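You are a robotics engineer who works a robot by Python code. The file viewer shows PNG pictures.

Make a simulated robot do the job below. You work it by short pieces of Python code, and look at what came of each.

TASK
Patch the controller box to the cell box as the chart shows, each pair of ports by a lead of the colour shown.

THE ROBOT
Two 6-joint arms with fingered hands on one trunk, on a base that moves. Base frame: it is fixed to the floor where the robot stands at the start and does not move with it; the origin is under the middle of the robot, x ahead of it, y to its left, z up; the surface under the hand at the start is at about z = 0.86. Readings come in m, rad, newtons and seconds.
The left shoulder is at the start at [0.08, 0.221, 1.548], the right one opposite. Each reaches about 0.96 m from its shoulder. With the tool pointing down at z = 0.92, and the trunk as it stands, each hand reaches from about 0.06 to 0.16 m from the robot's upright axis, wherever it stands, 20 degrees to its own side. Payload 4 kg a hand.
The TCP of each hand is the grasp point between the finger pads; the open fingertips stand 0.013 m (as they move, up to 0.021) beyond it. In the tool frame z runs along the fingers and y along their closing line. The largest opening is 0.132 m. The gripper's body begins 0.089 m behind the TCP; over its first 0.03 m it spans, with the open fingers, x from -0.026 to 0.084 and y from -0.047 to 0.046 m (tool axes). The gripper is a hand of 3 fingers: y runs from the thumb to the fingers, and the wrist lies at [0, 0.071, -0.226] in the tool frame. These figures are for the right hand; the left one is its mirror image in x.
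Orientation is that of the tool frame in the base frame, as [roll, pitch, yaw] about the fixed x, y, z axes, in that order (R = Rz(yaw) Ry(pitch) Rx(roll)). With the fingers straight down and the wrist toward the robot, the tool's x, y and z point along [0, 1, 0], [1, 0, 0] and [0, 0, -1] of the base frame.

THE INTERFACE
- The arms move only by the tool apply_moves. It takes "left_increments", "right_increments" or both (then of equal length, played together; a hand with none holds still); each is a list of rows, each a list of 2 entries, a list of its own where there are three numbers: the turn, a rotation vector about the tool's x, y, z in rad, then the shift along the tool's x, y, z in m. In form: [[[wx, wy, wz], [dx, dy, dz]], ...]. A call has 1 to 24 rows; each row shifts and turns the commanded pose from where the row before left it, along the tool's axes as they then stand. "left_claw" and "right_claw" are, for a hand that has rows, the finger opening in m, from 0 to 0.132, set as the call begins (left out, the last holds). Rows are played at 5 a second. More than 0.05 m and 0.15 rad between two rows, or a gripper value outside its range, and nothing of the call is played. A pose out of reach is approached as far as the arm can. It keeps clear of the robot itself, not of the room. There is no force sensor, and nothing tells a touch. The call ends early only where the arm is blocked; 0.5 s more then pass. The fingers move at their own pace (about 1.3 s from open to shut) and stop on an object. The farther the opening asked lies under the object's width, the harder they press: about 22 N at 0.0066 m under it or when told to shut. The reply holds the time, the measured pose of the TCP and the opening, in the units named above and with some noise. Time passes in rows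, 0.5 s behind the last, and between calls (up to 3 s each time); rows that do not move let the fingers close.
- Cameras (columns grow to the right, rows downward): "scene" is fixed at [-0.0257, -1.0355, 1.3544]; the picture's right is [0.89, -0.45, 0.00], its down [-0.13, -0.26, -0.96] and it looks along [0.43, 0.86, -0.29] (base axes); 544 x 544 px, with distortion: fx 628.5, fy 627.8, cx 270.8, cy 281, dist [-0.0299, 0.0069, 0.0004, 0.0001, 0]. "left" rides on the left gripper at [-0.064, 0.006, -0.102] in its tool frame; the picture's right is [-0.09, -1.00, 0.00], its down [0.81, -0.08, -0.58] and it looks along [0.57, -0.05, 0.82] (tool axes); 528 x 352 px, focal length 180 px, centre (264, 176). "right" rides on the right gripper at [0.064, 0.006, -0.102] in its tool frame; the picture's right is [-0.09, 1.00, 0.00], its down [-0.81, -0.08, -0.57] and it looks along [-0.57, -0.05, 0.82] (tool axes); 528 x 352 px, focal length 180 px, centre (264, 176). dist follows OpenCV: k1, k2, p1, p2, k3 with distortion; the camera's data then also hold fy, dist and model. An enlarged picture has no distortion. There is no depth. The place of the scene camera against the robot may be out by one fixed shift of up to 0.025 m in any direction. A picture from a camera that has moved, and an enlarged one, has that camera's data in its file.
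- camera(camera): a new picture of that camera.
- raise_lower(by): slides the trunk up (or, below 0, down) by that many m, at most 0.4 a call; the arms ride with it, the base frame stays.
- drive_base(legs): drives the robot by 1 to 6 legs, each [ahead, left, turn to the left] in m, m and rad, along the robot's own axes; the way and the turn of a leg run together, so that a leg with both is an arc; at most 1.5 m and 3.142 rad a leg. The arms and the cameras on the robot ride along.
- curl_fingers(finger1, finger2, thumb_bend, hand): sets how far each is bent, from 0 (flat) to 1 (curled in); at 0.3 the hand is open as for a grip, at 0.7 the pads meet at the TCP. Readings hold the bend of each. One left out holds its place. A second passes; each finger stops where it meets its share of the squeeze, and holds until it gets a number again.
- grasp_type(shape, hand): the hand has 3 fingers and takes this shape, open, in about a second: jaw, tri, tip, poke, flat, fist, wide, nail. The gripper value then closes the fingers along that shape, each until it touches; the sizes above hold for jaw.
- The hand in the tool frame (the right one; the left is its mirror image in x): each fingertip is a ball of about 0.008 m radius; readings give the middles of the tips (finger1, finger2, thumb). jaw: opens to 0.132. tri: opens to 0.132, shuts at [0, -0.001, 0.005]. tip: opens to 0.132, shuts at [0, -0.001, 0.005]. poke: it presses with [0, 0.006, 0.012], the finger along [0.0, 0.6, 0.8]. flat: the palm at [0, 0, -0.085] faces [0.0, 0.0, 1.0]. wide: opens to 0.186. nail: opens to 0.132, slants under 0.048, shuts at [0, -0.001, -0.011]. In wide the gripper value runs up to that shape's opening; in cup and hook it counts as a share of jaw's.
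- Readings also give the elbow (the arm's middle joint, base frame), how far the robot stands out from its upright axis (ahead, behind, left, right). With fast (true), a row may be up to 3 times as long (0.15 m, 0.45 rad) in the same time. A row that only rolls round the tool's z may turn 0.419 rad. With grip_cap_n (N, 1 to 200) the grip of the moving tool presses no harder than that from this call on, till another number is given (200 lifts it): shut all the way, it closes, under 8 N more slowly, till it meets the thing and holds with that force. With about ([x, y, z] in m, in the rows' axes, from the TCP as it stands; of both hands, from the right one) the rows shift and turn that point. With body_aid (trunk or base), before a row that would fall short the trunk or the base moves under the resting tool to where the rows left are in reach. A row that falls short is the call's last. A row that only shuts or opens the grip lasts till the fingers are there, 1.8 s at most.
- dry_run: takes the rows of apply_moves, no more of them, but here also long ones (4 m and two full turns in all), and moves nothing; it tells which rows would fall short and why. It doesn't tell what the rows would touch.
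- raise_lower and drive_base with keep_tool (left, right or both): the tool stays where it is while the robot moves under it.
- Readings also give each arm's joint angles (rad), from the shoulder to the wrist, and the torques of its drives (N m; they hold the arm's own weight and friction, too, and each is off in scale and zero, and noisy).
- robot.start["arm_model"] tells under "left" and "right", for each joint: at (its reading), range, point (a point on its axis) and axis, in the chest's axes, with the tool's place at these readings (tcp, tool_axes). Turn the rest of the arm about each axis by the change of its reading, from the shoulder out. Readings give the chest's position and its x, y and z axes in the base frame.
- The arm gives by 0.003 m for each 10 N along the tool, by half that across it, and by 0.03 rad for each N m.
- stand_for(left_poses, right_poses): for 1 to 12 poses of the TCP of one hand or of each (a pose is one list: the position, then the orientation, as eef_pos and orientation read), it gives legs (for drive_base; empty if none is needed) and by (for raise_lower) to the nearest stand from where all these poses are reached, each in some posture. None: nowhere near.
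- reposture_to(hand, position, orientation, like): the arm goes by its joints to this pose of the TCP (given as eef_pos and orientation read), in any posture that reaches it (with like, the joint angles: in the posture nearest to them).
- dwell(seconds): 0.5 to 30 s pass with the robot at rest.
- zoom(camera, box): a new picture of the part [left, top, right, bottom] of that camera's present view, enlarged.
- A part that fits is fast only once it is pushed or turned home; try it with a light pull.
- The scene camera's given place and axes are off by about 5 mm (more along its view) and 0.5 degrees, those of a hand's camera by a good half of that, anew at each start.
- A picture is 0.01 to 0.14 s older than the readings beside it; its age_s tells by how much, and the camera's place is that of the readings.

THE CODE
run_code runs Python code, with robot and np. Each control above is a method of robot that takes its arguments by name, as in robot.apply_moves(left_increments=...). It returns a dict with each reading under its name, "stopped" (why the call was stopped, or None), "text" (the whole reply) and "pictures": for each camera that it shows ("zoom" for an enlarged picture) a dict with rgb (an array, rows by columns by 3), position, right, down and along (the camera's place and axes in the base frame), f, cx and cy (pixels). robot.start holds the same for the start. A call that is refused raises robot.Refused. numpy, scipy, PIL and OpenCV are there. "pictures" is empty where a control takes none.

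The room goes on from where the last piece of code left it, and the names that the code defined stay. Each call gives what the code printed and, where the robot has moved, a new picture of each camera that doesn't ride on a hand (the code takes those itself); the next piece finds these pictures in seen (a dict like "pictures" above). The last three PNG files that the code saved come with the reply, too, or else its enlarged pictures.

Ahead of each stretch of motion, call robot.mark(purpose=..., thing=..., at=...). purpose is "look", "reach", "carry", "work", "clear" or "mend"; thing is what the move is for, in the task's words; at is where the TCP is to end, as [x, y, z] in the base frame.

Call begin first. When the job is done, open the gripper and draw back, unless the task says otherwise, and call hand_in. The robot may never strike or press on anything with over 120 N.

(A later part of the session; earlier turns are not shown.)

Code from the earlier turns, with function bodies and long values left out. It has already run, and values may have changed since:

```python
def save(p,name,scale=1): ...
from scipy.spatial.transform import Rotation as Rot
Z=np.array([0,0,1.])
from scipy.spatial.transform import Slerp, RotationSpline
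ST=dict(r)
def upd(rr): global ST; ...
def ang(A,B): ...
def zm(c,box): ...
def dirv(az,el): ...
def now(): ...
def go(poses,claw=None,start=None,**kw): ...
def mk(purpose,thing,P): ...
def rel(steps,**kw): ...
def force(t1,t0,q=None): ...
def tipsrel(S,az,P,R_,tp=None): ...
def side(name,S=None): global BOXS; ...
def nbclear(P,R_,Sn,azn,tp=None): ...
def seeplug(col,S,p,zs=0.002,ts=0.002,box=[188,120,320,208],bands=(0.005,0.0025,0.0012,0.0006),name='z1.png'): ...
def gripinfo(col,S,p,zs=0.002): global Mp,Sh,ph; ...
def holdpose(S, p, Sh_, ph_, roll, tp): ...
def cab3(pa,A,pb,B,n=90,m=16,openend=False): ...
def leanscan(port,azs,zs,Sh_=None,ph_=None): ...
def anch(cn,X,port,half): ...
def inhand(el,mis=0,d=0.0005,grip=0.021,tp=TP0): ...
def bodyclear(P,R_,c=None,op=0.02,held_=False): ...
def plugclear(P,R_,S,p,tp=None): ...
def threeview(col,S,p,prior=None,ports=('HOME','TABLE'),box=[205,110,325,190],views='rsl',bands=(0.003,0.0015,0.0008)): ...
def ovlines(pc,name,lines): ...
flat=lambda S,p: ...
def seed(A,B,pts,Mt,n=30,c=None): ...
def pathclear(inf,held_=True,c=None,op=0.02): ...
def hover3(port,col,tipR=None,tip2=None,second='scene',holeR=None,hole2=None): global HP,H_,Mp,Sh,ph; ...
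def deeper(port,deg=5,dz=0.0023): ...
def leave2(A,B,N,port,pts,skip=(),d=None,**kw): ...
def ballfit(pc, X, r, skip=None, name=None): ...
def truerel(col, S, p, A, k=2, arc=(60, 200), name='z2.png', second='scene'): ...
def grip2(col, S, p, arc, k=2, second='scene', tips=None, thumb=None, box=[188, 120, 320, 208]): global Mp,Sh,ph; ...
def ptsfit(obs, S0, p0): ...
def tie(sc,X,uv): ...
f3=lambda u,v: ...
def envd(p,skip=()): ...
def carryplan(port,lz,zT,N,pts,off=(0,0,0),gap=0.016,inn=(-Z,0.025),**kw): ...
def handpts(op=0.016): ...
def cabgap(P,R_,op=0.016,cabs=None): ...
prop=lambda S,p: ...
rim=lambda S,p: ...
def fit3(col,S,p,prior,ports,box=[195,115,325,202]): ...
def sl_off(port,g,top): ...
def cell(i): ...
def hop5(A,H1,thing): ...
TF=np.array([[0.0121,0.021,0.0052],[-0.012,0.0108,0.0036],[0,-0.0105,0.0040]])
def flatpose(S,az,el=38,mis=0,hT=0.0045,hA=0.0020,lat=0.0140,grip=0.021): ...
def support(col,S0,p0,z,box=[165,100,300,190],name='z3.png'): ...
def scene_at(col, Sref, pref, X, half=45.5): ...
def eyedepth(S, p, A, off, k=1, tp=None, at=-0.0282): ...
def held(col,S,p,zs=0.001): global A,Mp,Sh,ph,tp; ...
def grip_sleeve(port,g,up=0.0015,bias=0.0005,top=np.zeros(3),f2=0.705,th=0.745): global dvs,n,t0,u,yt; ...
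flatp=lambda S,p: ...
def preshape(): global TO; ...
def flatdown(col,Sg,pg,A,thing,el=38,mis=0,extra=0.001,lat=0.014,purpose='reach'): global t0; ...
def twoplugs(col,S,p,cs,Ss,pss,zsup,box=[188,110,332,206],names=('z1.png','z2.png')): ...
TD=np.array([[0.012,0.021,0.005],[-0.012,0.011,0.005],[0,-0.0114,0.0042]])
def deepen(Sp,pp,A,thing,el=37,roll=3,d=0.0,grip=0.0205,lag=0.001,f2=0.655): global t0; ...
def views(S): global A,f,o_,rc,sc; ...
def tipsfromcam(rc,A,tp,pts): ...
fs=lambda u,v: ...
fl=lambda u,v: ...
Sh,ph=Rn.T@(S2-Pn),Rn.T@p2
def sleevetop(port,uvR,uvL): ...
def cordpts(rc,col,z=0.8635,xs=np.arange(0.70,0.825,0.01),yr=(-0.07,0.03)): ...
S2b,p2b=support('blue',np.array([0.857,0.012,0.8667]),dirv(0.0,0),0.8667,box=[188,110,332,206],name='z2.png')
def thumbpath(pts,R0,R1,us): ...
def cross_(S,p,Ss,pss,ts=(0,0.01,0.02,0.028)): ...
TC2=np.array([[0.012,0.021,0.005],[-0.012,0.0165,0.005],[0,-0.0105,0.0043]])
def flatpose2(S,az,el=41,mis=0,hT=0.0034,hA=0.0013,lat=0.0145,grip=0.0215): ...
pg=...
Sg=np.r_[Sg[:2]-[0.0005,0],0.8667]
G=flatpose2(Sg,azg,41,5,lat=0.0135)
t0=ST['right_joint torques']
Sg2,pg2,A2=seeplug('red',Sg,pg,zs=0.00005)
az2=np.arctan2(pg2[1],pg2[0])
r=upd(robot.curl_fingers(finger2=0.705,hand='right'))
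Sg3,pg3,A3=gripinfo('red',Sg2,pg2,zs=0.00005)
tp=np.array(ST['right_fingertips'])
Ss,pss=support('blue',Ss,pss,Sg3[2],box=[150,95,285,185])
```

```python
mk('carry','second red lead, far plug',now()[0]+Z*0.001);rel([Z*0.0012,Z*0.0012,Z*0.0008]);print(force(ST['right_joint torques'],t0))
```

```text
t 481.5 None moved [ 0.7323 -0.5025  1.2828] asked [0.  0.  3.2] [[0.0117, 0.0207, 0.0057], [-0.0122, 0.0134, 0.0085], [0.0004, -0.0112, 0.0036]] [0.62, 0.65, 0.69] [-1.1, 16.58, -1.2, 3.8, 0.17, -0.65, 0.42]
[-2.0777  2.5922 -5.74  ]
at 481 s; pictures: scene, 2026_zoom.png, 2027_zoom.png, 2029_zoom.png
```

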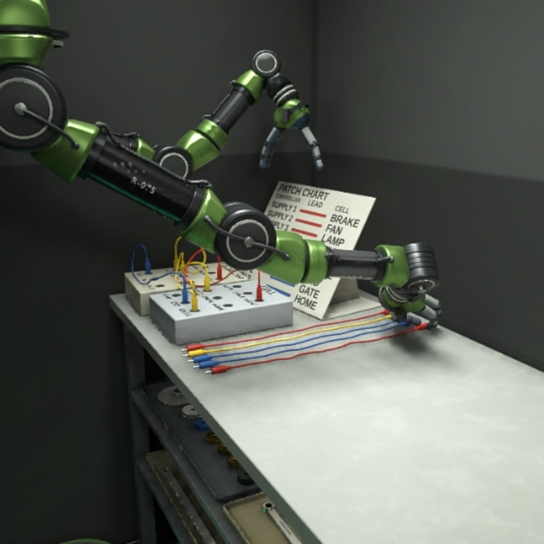

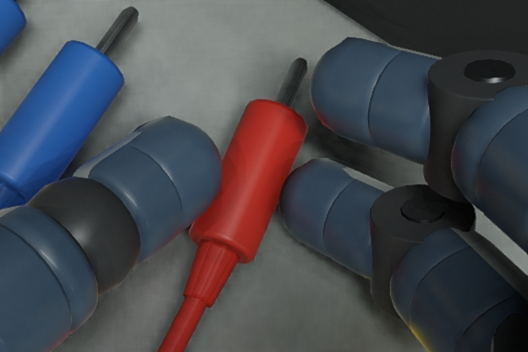

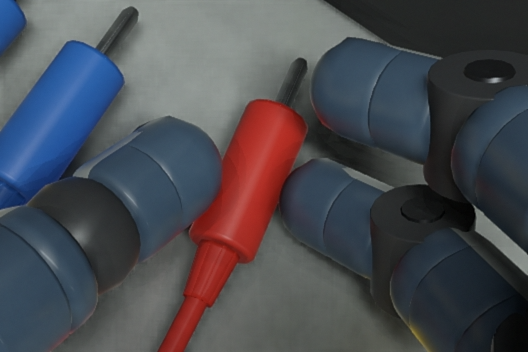

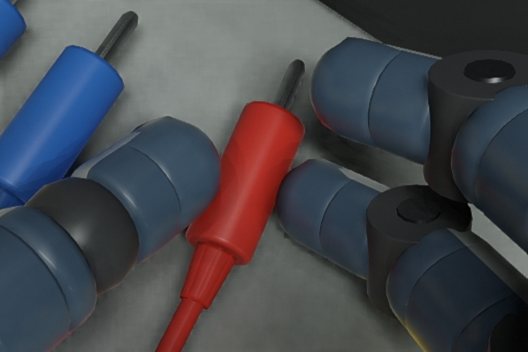

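```python
Sg3,pg3,A3=gripinfo('red',Sg3,pg3,zs=0.0003);tp=np.array(ST['right_fingertips']);print(tipsrel(Sg3,np.arctan2(pg3[1],pg3[0]),*A3,tp=tp).tolist(),force(ST['right_joint torques'],t0),ST['right_bend']);zA=side('z2.png')
```

```text
S [ 0.8662 -0.0438  0.8665] az 8.9 tilt 0.3 misfit [0.127] shift [] bleed [0.3]
tips [[0.0117, 0.0207, 0.0057], [-0.0122, 0.0134, 0.0085], [0.0004, -0.0112, 0.0036]] d,grip,angle [ 3.5 16.8 41.5] axial A-T -7.7 tip distance 28.1
[[-0.1, -8.3, 21.8], [12.9, -12.9, 0.8], [20.7, 13.6, 6.3]] [-2.0777  2.5922 -5.74  ] [0.62, 0.65, 0.69]
at 482 s; pictures: z1.png, z2.png
```

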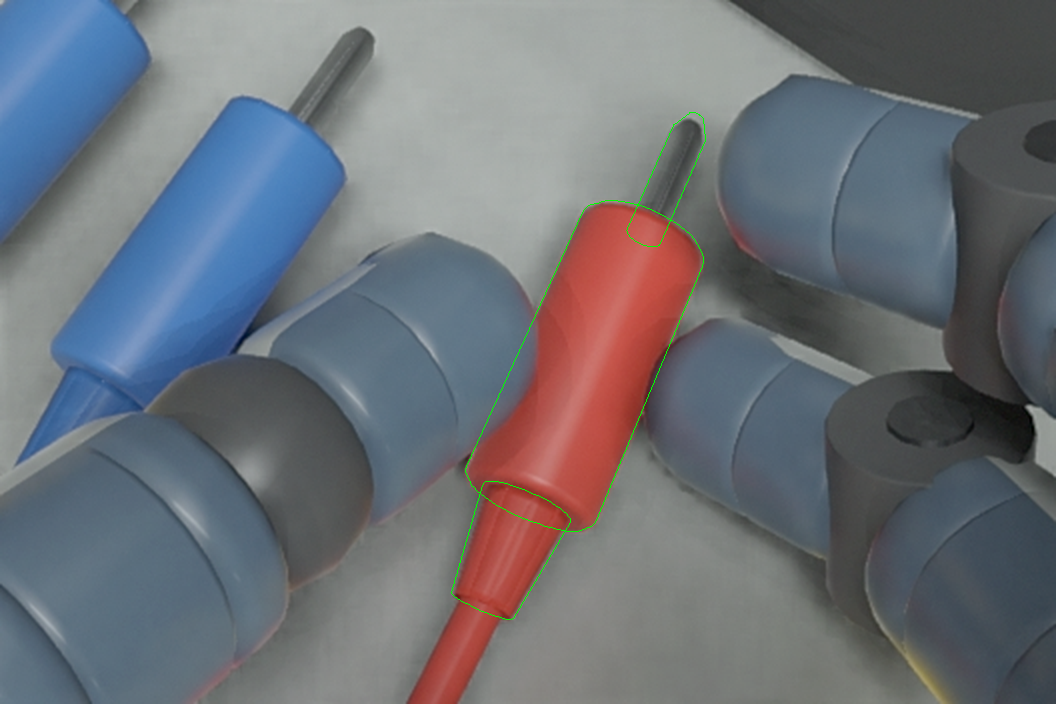

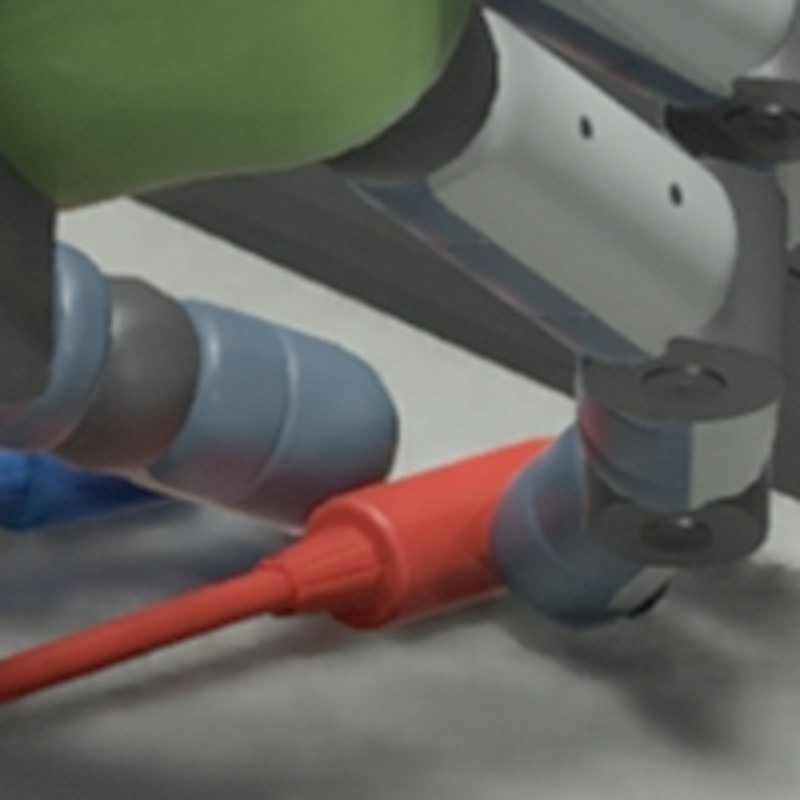

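```python
mk('mend','second red lead, far plug',now()[0]-Z*0.001);rel([-Z*0.002,-Z*0.0015]);print(force(ST['right_joint torques'],t0))
r=upd(robot.curl_fingers(thumb_bend=0.71,hand='right'));print(r['right_bend'],r['right_fingertips'])
```

```text
t 482.7 None moved [0.9208 1.5084 0.3883] asked [ 0.   0.  -3.5] [[0.0117, 0.0207, 0.0057], [-0.0116, 0.013, 0.0078], [0.0004, -0.0112, 0.0036]] [0.62, 0.66, 0.69] [0.16, 13.41, -1.23, 2.01, -0.65, -0.52, 0.78]
[ -1.2501   1.0014 -10.4511]
[0.62, 0.66, 0.7] [[0.0117, 0.0207, 0.0057], [-0.0116, 0.013, 0.0078], [0.0002, -0.0115, 0.0058]]
at 484 s; pictures: scene, 2033_zoom.png, 2034_zoom.png, 2036_zoom.png
```

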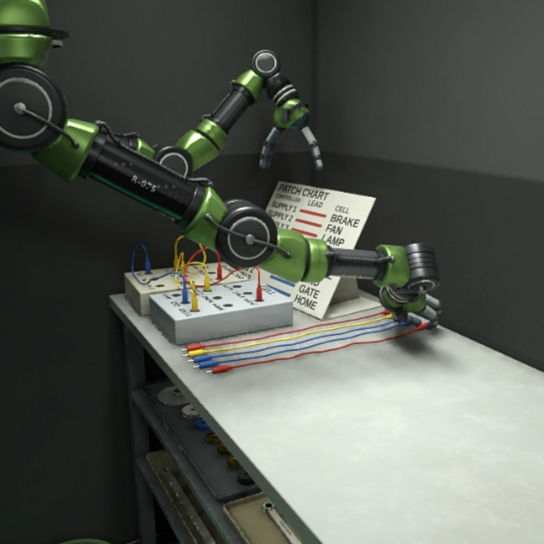

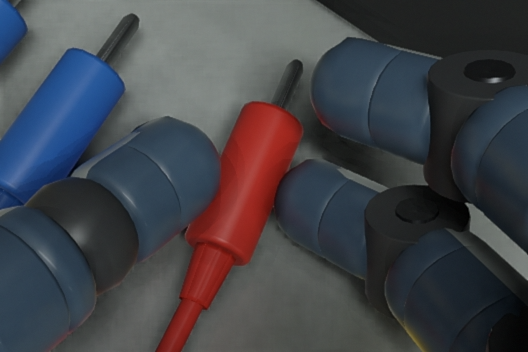

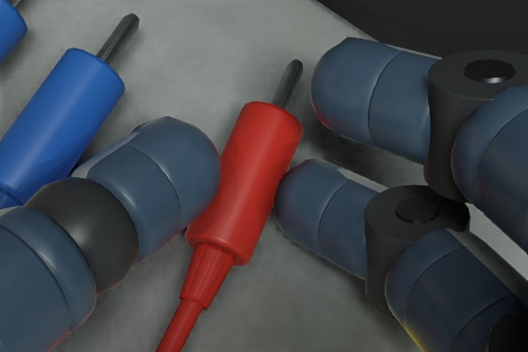

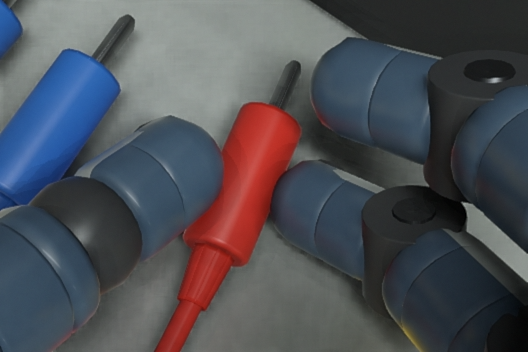

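```python
Sg3,pg3,A3=gripinfo('red',Sg3,pg3,zs=0.0003);tp=np.array(ST['right_fingertips']);print(tipsrel(Sg3,np.arctan2(pg3[1],pg3[0]),*A3,tp=tp).tolist(),force(ST['right_joint torques'],t0),ST['right_bend']);zA=side('z2.png')
```

```text
S [ 0.8653 -0.0396  0.8686] az 21.9 tilt 0.3 misfit [0.244] shift [] bleed [-1.2]
tips [[0.0117, 0.0207, 0.0057], [-0.0116, 0.013, 0.0078], [0.0002, -0.0115, 0.0058]] d,grip,angle [ 1.5 15.2 39.4] axial A-T 0.1 tip distance 27.3
[[1.5, -10.9, 20.4], [15.3, -11.9, 0.1], [15.2, 15.2, 3.2]] [ -1.9188   1.1018 -10.1578] [0.62, 0.66, 0.7]
at 485 s; pictures: z1.png, z2.png
```

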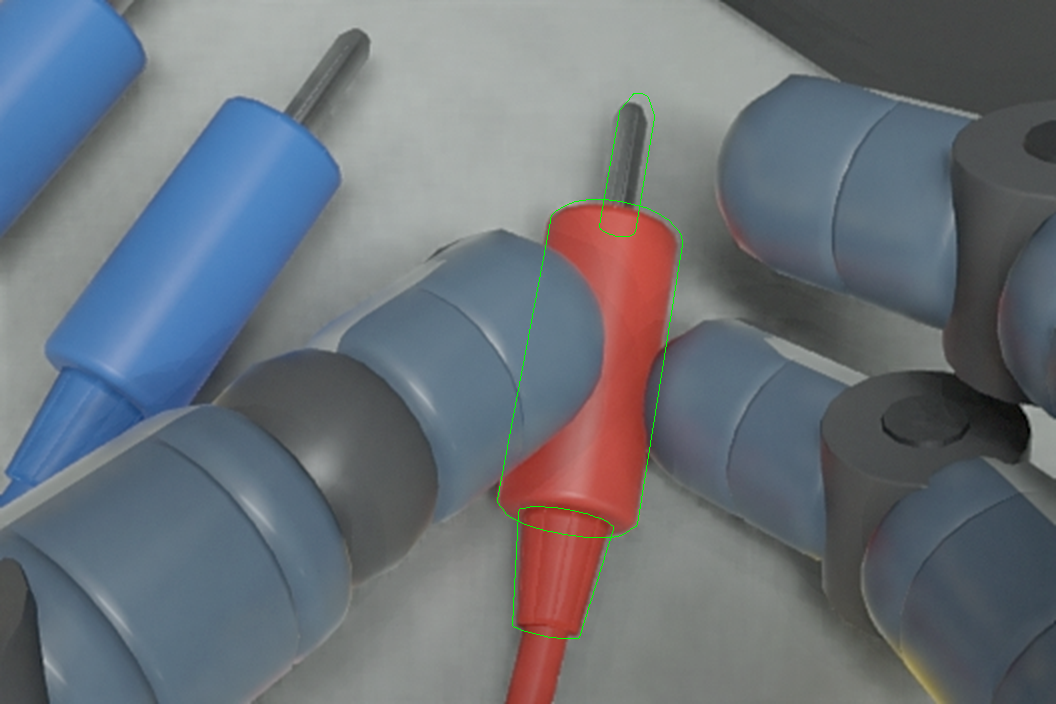

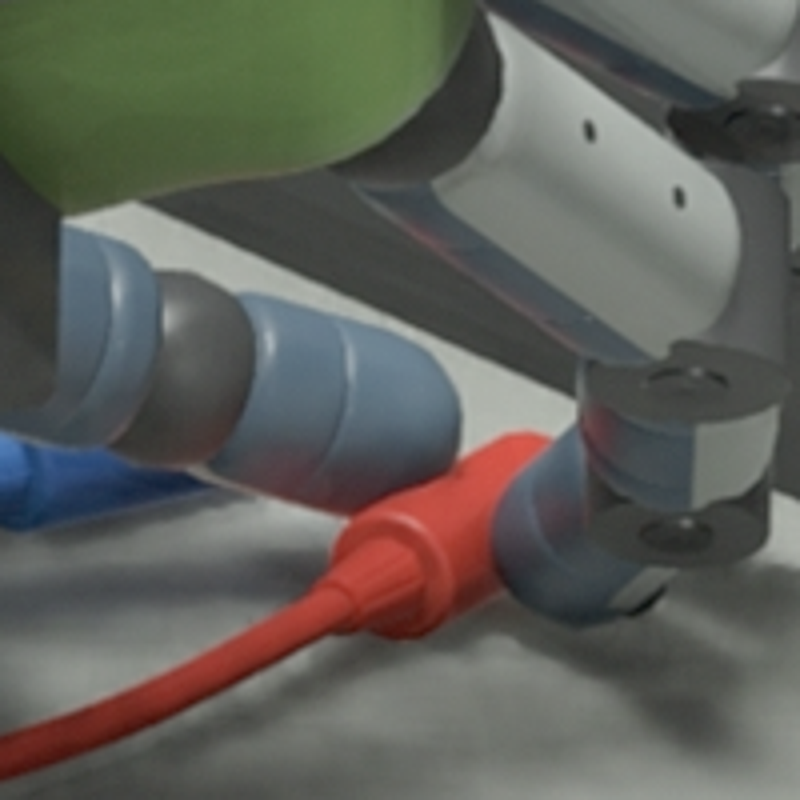

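```python
mk('mend','second red lead, far plug',now()[0]);preshape()
```

```text
[[0.0117, 0.0207, 0.0057], [-0.0113, 0.024, 0.0114], [-0.0004, -0.0065, 0.0046]]
at 486 s; pictures: scene, 2041_zoom.png
```

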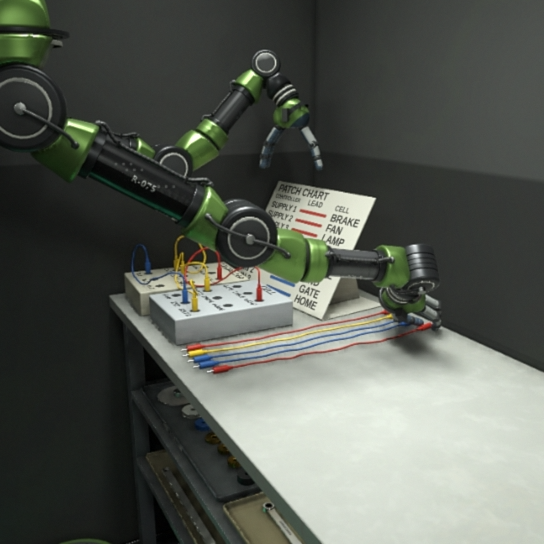

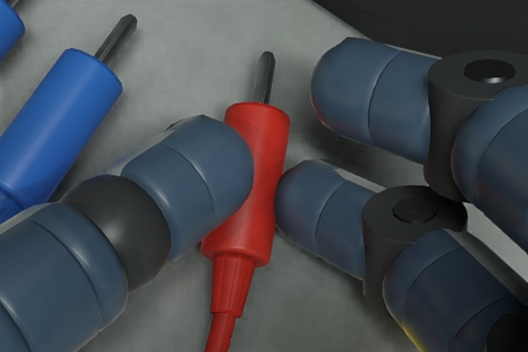

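```python
Sg,pg,A=seeplug('red',np.r_[Sg3[:2],0.8667],dirv(0.25,0),zs=0.00005);azg=np.arctan2(pg[1],pg[0]);print(tipsrel(Sg,azg,*A,tp=ST['right_fingertips']).tolist(),force(ST['right_joint torques'],t0),(A[0]-G[0])*1e3);zA=side('z2.png')
for mis in(-4,0,3):
    G2=flatpose(Sg,azg,41,mis,hT=0.0036,hA=0.0022,lat=0.0145,grip=0.0225);print(mis,nbclear(*G2,Ss,0.04),bodyclear(*G2),(G2[0]-A[0])*1e3,np.degrees(ang(A[1],G2[1])),tipsrel(Sg,azg,*G2).tolist())
```

```text
S [ 0.8697 -0.0481  0.8668] az 10.1 tilt 0.1 misfit [0.148] shift [] bleed [0.8]
[[1.7, -4.5, 21.3], [7.8, -17.2, 2.0], [19.7, 13.4, 5.7]] [-0.8588  0.9772 -8.5845] [ 2.1403 -3.9741  1.8218]
-4 [46.7, 3.5] ([0.14, 0.81, 0.0, 0.7, 0.78, -1.33, 0.42], 0.67, {'table': 0, 'back': 31}) [-1.4418 -2.4283 -0.8707] 9.320753283129577 [[5.2, -8.8, 20.6], [13.7, -21.4, 2.1], [20.8, 10.8, 4.5]]
0 [45.9, 4.9] ([0.15, 0.85, 0.0, 0.62, 0.79, -1.36, 0.33], 0.59, {'table': 0, 'back': 31}) [-1.7191 -2.4663 -0.8706] 5.696097269966866 [[4.6, -7.6, 20.7], [12.2, -20.7, 2.2], [21.4, 10.9, 4.5]]
3 [45.3, 6.0] ([0.16, 0.89, 0.0, 0.54, 0.8, -1.37, 0.25], 0.5, {'table': 0, 'back': 31}) [-1.9246 -2.5087 -0.8706] 3.5433878576656523 [[4.2, -6.6, 20.7], [11.0, -20.2, 2.2], [21.9, 11.0, 4.5]]
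at 487 s; pictures: z1.png, z2.png
```

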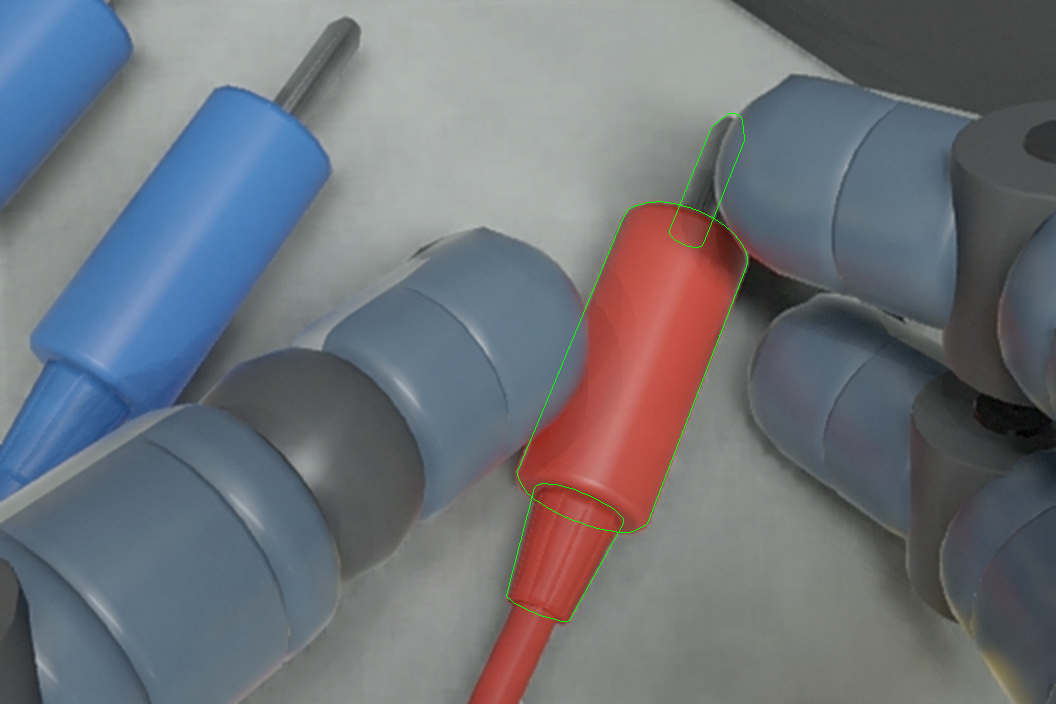

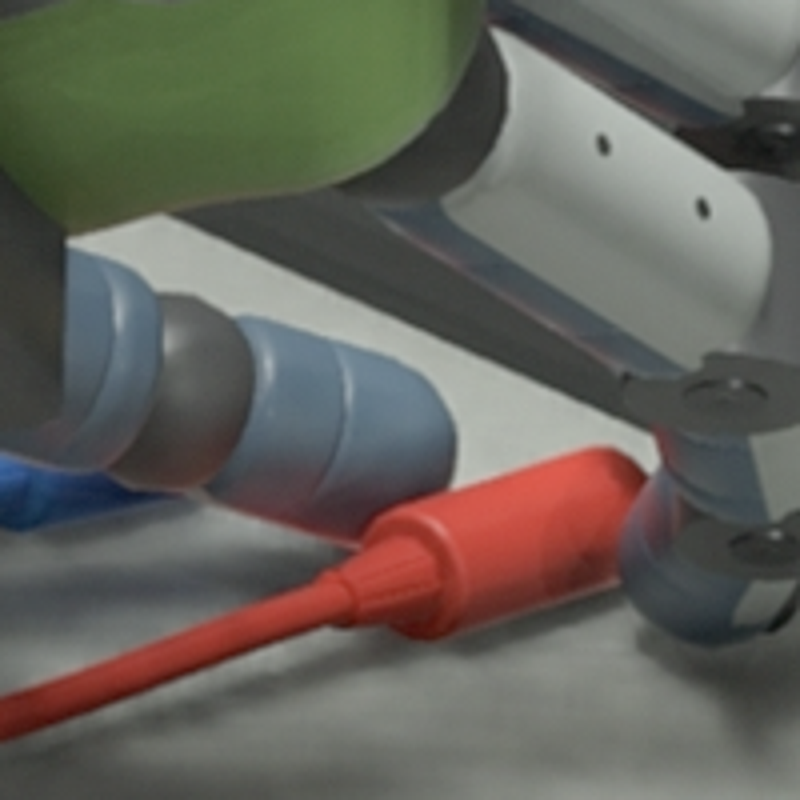

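```python
TO=np.array([[0.012,0.021,0.005],[-0.012,0.021,0.0055],[0,-0.0107,0.0043]])
C0=(G[0]+[0.0011,0.002,-0.0024],G[1])
G=flatpose(Sg,azg,41,0,hT=0.0036,hA=0.0022,lat=0.015,grip=0.0215);print(tipsrel(Sg,azg,*G).tolist(),(G[0]-C0[0])*1e3)
Rm=Slerp([0,1],Rot.from_matrix([C0[1],G[1]]))([0.5]).as_matrix()[0]
ps=[(G[0]+Z*0.002,Rm),(G[0]+Z*0.005,G[1]),(G[0]+Z*0.002,G[1]),(G[0]-Z*0.002,G[1]),(G[0]-Z*0.005,G[1])];mk('mend','second red lead, far plug',G[0]);go(ps,start=C0);print(force(ST['right_joint torques'],t0),ST['right_fingertips'])
```

```text
[[3.9, -7.2, 21.4], [17.0, -18.2, 4.6], [21.9, 15.3, 3.6]] [ 0.2182 -7.773   3.3512]
t 488.4 err [-0.0317 -5.009   6.7186] mm [-0.011  -0.0203  0.0005] w 0.0172 cz 1.3312
[  0.7365   0.7265 -12.7873] [[0.0117, 0.0207, 0.0057], [-0.012, 0.0148, 0.0109], [0.0002, -0.0083, 0.0047]]
at 488 s; pictures: scene
```

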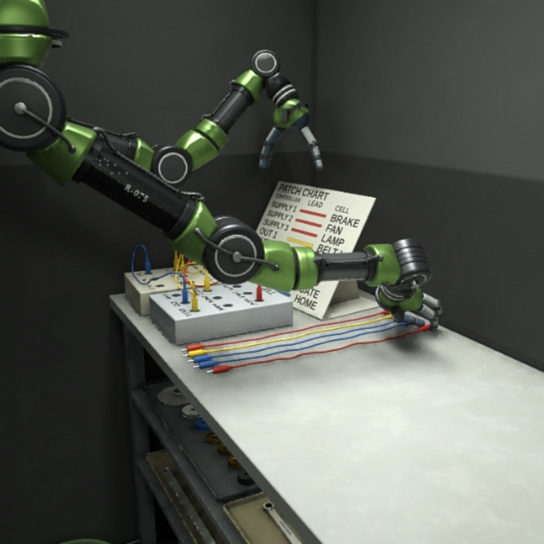

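```python
Sg2,pg2,A2=seeplug('red',Sg,pg,zs=0.00005);az2=np.arctan2(pg2[1],pg2[0]);print(tipsrel(Sg2,az2,*A2,tp=ST['right_fingertips']).tolist(),tipsrel(Sg2,az2,*A2,tp=TF).tolist(),(A2[0]-G[0])*1e3);zA=side('z2.png')
```

```text
S [ 0.8696 -0.0525  0.8668] az 9.8 tilt 0.1 misfit [0.098] shift [] bleed [0.2]
[[4.2, -7.0, 21.8], [15.3, -12.7, 0.2], [21.1, 13.1, 4.9]] [[4.3, -7.1, 22.5], [21.8, -9.3, 3.1], [21.9, 14.7, 4.2]] [-0.5405 -4.5512  0.7562]
at 489 s; pictures: z1.png, z2.png
```

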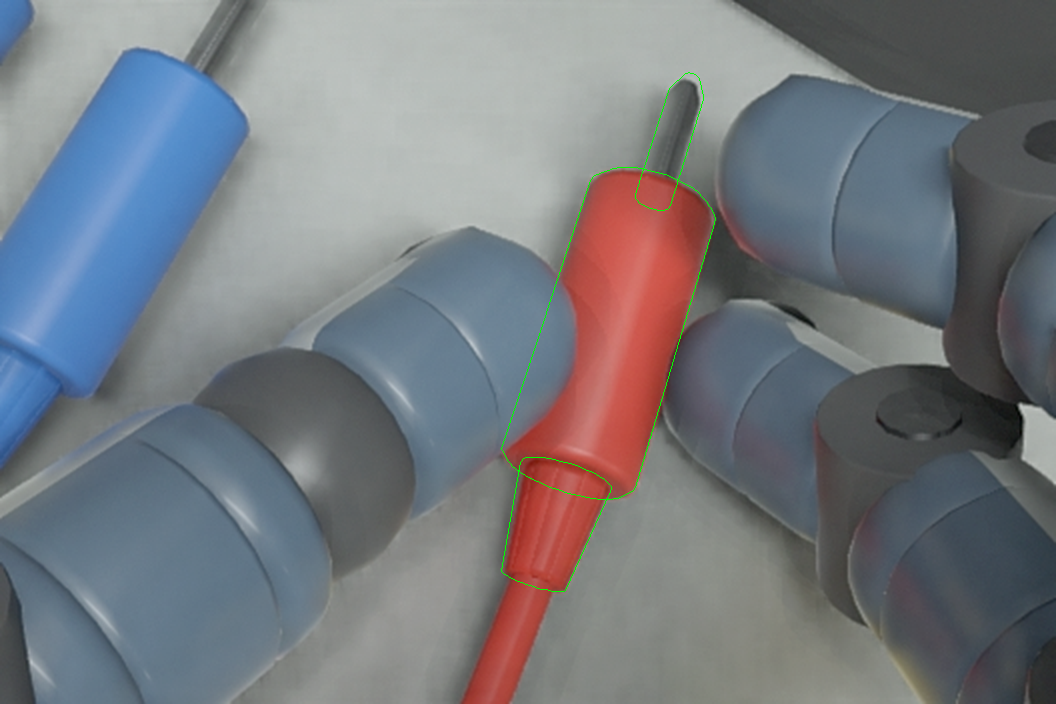

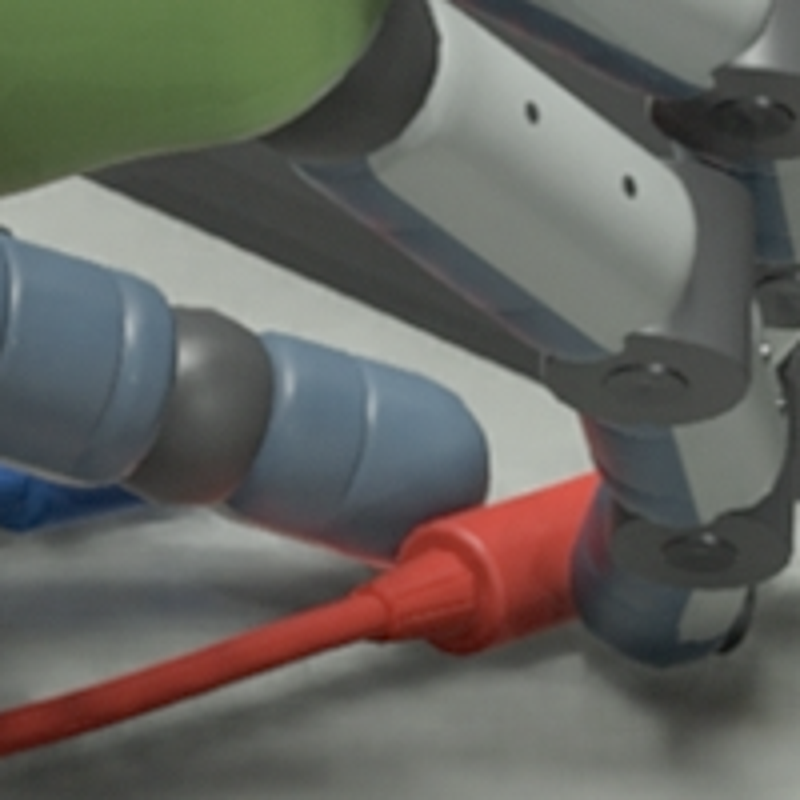

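```python
mk('mend','second red lead, far plug',now()[0]+Z*0.009);rel([Z*0.006,Z*0.006+[0,0.001,0],Z*0.004+[0,0.001,0]]);preshape()
```

```text
t 489.9 None moved [0.7804 2.9241 7.5747] asked [ 0.  2. 16.] [[0.0117, 0.0207, 0.0057], [-0.0119, 0.0106, 0.0101], [0.0008, -0.0082, 0.0034]] [0.62, 0.66, 0.69] [1.4, 21.88, -1.3, 7.5, 0.7, 0.4, -0.06]
[[0.0117, 0.0207, 0.0057], [-0.0122, 0.0213, 0.0059], [-0.0004, -0.011, 0.0039]]
at 491 s; pictures: scene, 2050_zoom.png, 2051_zoom.png, 2053_zoom.png
```

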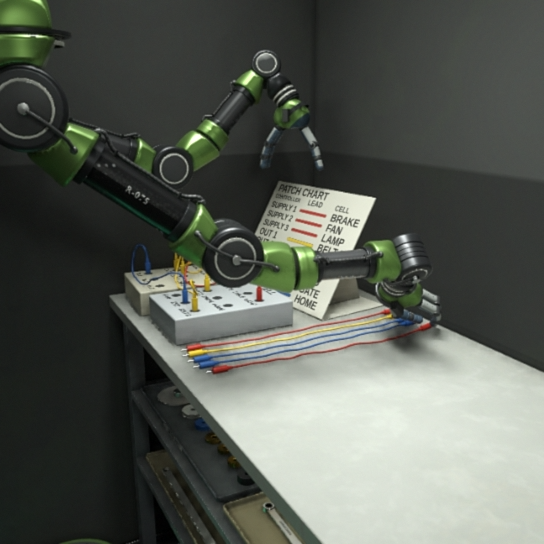

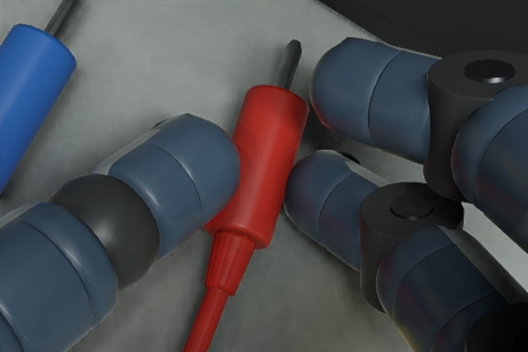

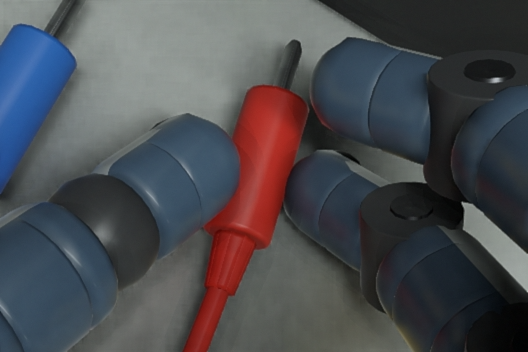

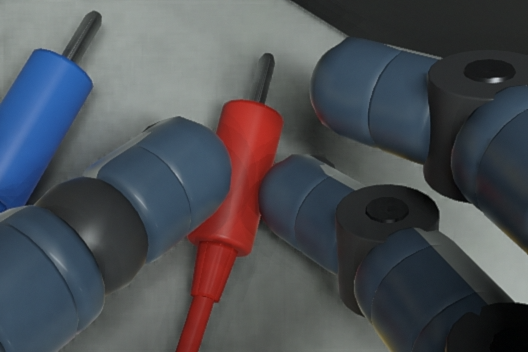

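```python
Sg,pg,A=seeplug('red',Sg2,pg2,zs=0.00005);azg=np.arctan2(pg[1],pg[0]);print(tipsrel(Sg,azg,*A,tp=ST['right_fingertips']).tolist(),force(ST['right_joint torques'],t0),(A[0]-G[0])*1e3,ST['right_bend'],ST['right_fingertips']);zA=side('z2.png')
```

```text
S [ 0.869  -0.0474  0.8668] az 12.7 tilt 0.2 misfit [0.102] shift [] bleed [0.]
[[3.7, -9.5, 29.2], [17.2, -20.4, 12.8], [21.5, 13.7, 11.9]] [-0.7668 -0.435   0.9858] [ 0.1979 -1.8243  8.4523] [0.62, 0.62, 0.68] [[0.0117, 0.0207, 0.0057], [-0.0122, 0.0213, 0.0059], [-0.0004, -0.011, 0.0039]]
at 491 s; pictures: z1.png, z2.png
```

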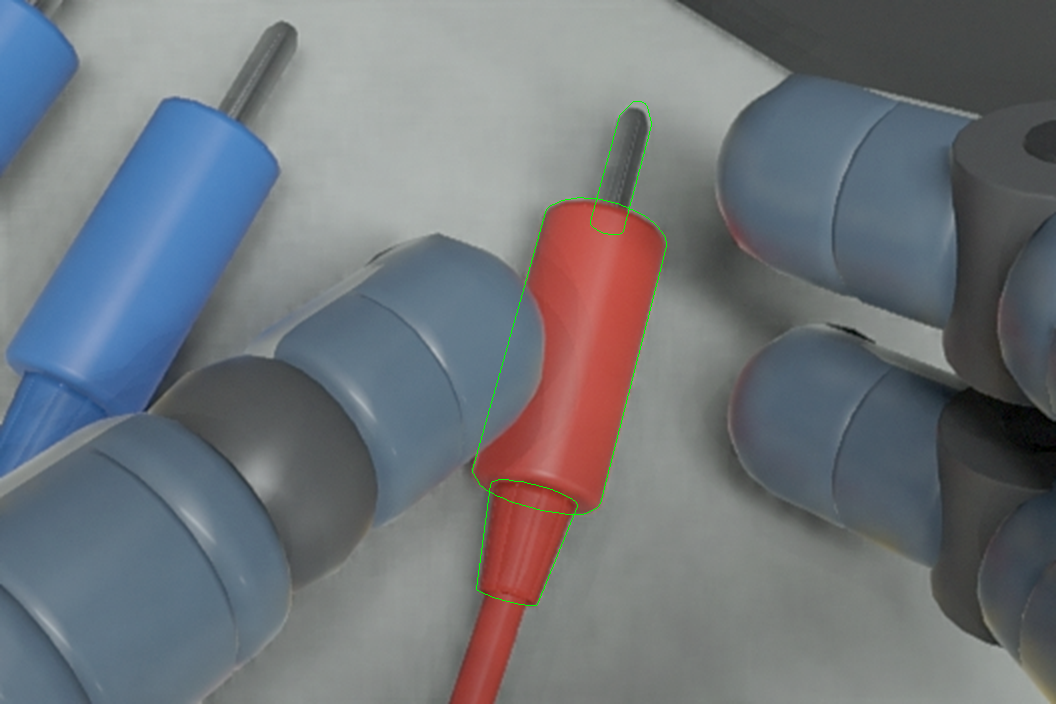

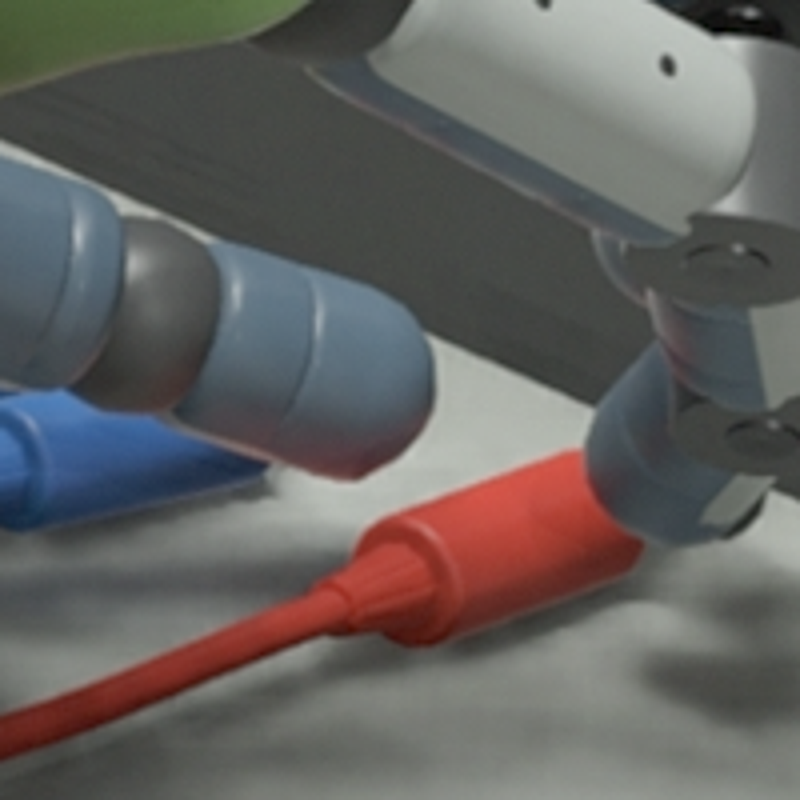

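```python
TO=np.array([[0.012,0.021,0.005],[-0.012,0.021,0.0055],[0,-0.0107,0.0043]])
G=flatpose(Sg,azg,41,-1,hT=0.0036,hA=0.0021,lat=0.015,grip=0.0215);print(tipsrel(Sg,azg,*G).tolist(),bodyclear(*G),np.degrees(ang(A[1],G[1])))
t0=ST['right_joint torques'];ps=[(G[0]+Z*0.004,G[1]),(G[0],G[1]),(G[0]-Z*0.0035,G[1])];mk('mend','second red lead, far plug',G[0]);go(ps,start=A);print(force(ST['right_joint torques'],t0),ST['right_fingertips'])
```

```text
[[4.0, -7.6, 21.4], [17.4, -18.3, 4.5], [21.6, 15.3, 3.7]] ([0.16, 0.86, 0.0, 0.62, 0.8, -1.38, 0.31], 0.58, {'table': 0, 'back': 30}) 1.6441841490561966
t 492.3 err [-2.1041  0.0077  2.9099] mm [-0.0013 -0.0014 -0.0003] w 0.0185 cz 1.3327
[ 0.494  -0.9598 -3.9606] [[0.0117, 0.0207, 0.0057], [-0.0122, 0.0211, 0.0056], [0.0002, -0.0102, 0.005]]
at 492 s; pictures: scene
```

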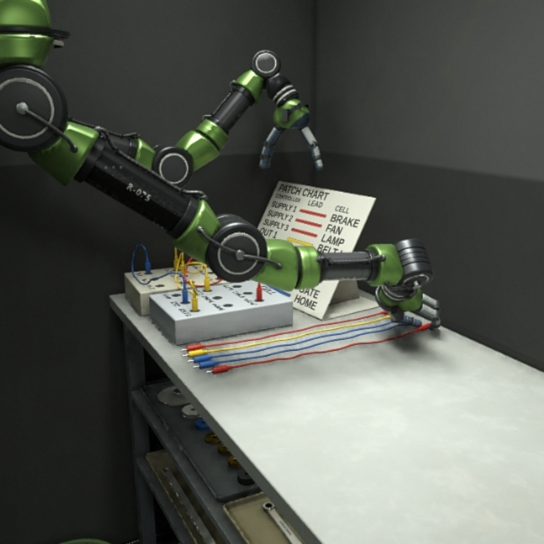

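```python
Sg2,pg2,A2=seeplug('red',Sg,pg,zs=0.00005);az2=np.arctan2(pg2[1],pg2[0]);print(tipsrel(Sg2,az2,*A2,tp=ST['right_fingertips']).tolist(),tipsrel(Sg2,az2,*A2,tp=TF).tolist(),(A2[0]-G[0])*1e3);zA=side('z2.png')
```

```text
S [ 0.8677 -0.0476  0.8668] az 12.8 tilt 0.2 misfit [0.141] shift [] bleed [0.7]
[[4.6, -7.3, 20.5], [18.2, -18.3, 4.3], [21.7, 15.1, 3.4]] [[4.7, -7.4, 21.2], [22.6, -8.9, 2.1], [22.1, 15.1, 3.5]] [-2.1939 -0.2174 -0.0202]
at 492 s; pictures: z1.png, z2.png
```

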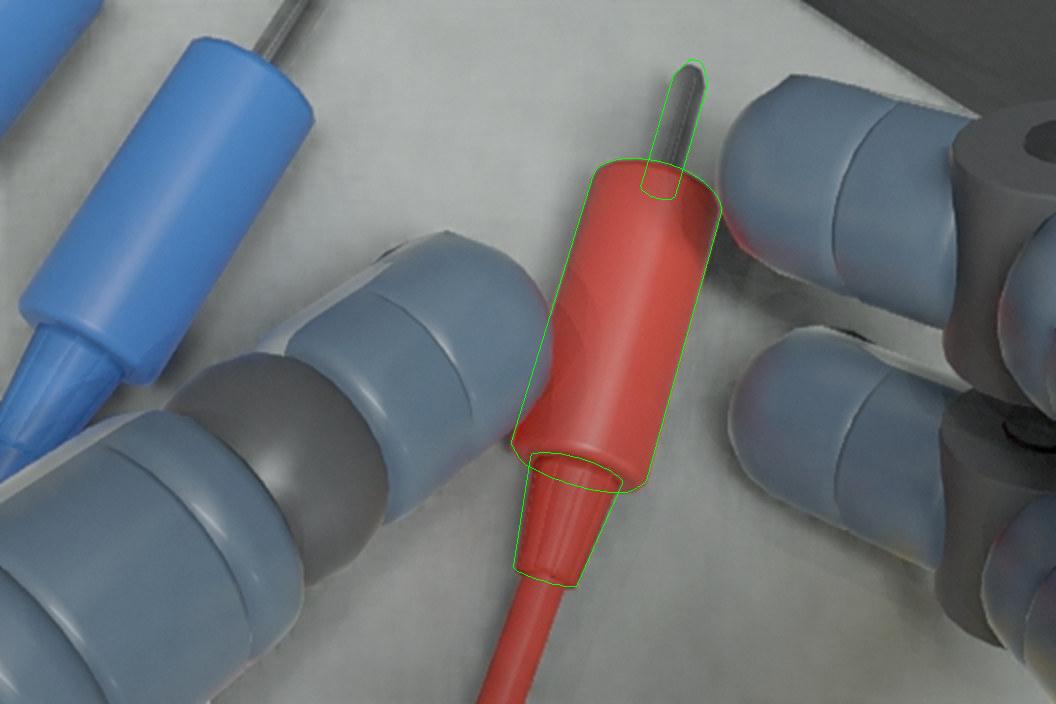

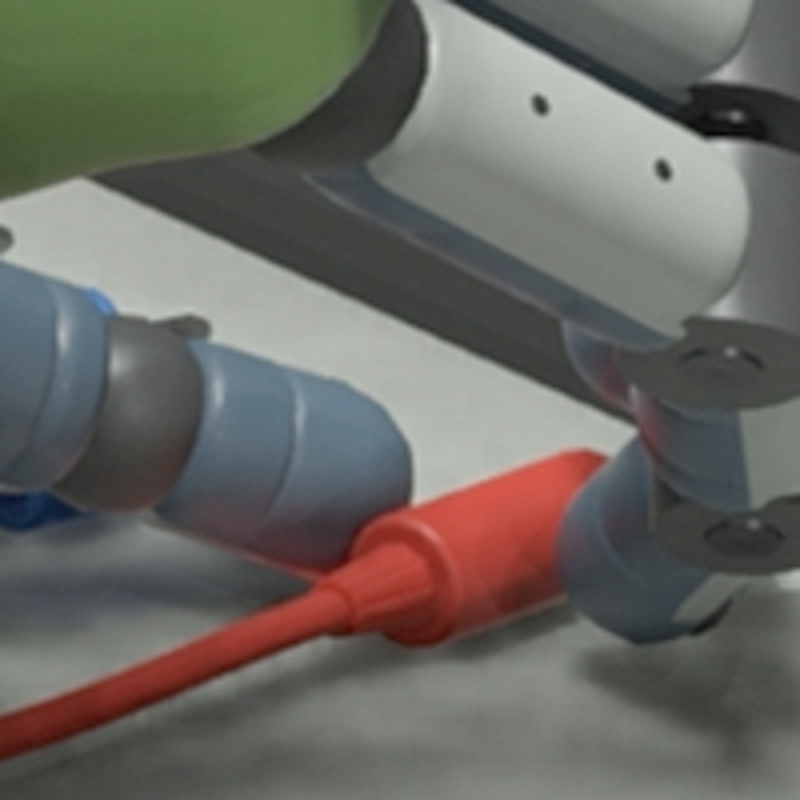

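```python
rel([-Z*0.003]);print(force(ST['right_joint torques'],t0))
r=upd(robot.curl_fingers(finger2=0.72,hand='right'));print(r['right_bend'],r['right_fingertips'])
```

```text
t 493.2 None moved [ 1.6826  0.7954 -0.6488] asked [ 0.  0. -3.] [[0.0117, 0.0207, 0.0057], [-0.0122, 0.0211, 0.0056], [0.0003, -0.0104, 0.0023]] [0.62, 0.62, 0.68] [0.96, 15.5, -1.17, 4.42, -0.32, -0.32, 0.44]
[-0.3914  0.3324 -7.6999]
[0.62, 0.69, 0.7] [[0.0117, 0.0207, 0.0057], [-0.0127, 0.0098, 0.0049], [0.0003, -0.011, 0.0055]]
at 495 s; pictures: scene, 2062_zoom.png, 2064_zoom.png
```

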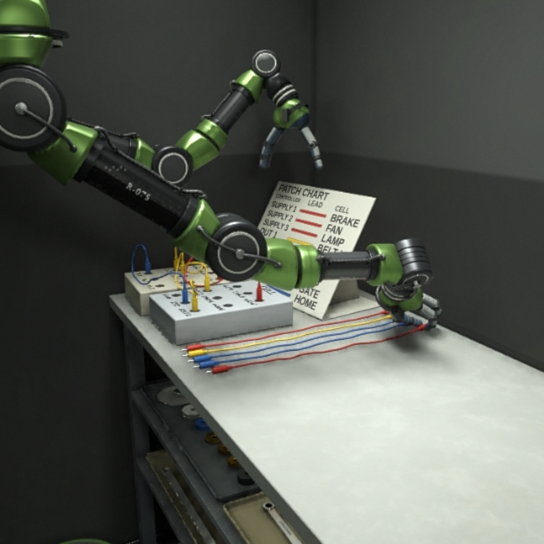

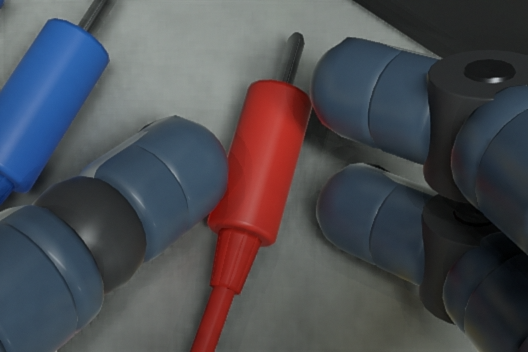

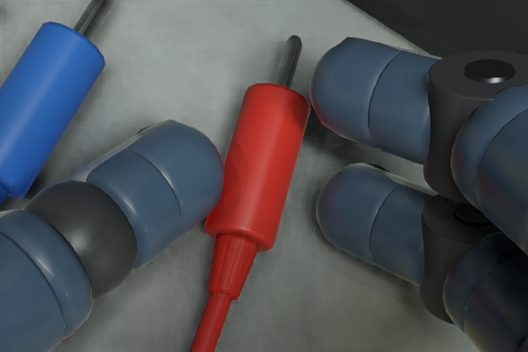

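```python
def fresh():
    r=robot.camera(camera='right');return r
r=fresh();print({k:r[k] for k in r if 'finger' in k or 'bend' in k})
Sg3,pg3,A3=gripinfo('red',Sg2,pg2,zs=0.00005);tp=np.array(ST['right_fingertips']);print(tipsrel(Sg3,np.arctan2(pg3[1],pg3[0]),*A3,tp=tp).tolist(),force(ST['right_joint torques'],t0),(A3[0]-G[0])*1e3);zA=side('z2.png')
```

```text
{}
S [ 0.868  -0.047   0.8668] az 11.0 tilt 0.3 misfit [0.093] shift [] bleed [0.1]
tips [[0.0117, 0.0207, 0.0057], [-0.0127, 0.0098, 0.0049], [0.0003, -0.011, 0.0055]] d,grip,angle [ 2.  21.3 41.2] axial A-T 0.5 tip distance 24.5
[[3.7, -9.7, 20.7], [21.6, -11.5, 1.0], [21.1, 12.9, 2.9]] [  1.1059   2.1684 -10.6048] [-0.6927 -1.7096  0.0038]
at 495 s; pictures: z1.png, z2.png
```

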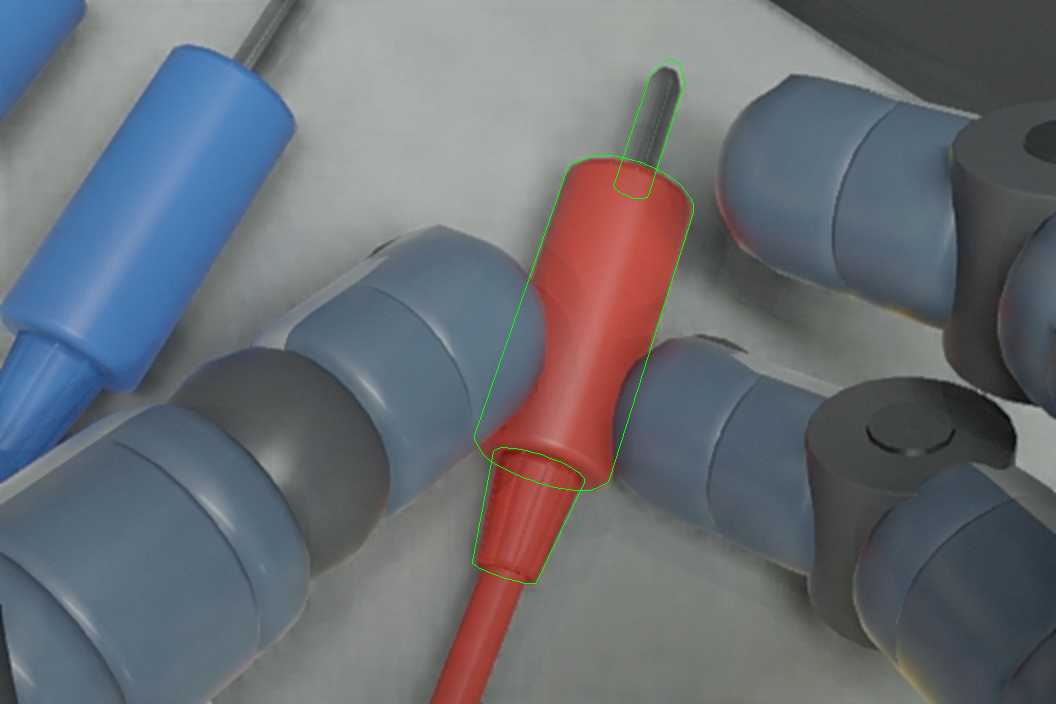

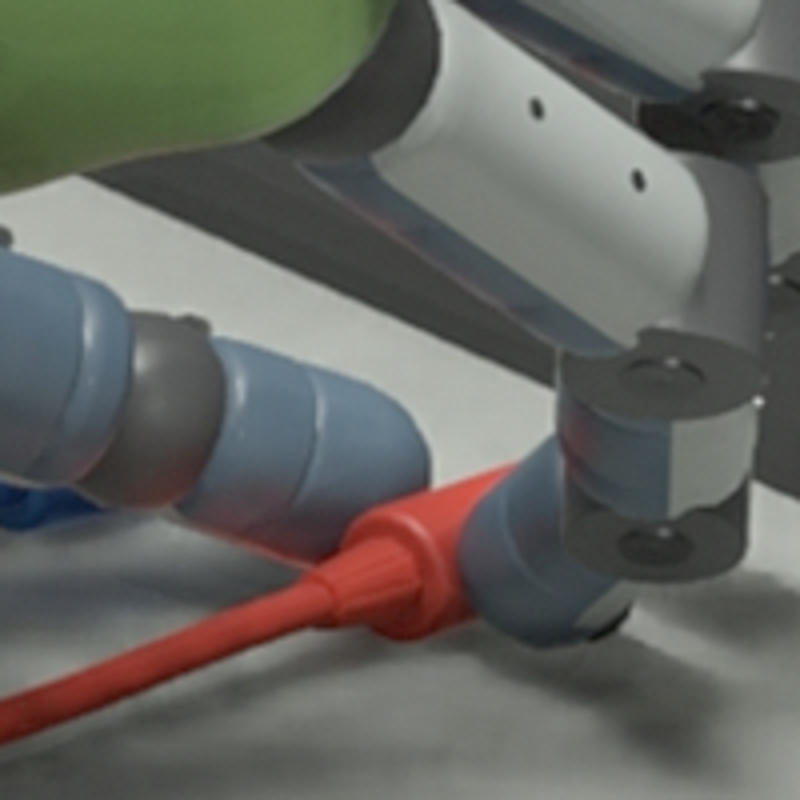

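```python
Ss,pss=support('blue',Ss,pss,Sg3[2],box=[135,95,270,185])
pt_=dirv(np.radians(15),0);St=Ss-pss*0.018+pt_*0.021+[0,0,0.012]
H1=holdpose(St+[0,0.0008,0.003],pt_,Sh,ph,4,tp);print(np.degrees(ang(H1[1],A3[1])),nbclear(*H1,S2b,0.0,tp=TD))
hop5((G[0]-[0,0,0.0065],G[1]),H1,'second red lead, far plug')
z0=zm('right',[188,110,332,206]);save(z0,'z3.png',2)
```

```text
S [ 0.8556 -0.0125  0.8667] az 3.1 tilt 0.0 misfit [0.09] shift [] bleed [0.3]
4.06909693311204 [23.7, 5.4]
t 496.2 err [-1.4597 -1.5201  3.9082] mm [-0.0001  0.0029 -0.005 ] w 0.0188 cz 1.3321
[[0.0117, 0.0207, 0.0057], [-0.0124, -0.0004, 0.002], [0.0, -0.0105, 0.0054]] tip distance 16.4
at 496 s; pictures: scene, z3.png
```

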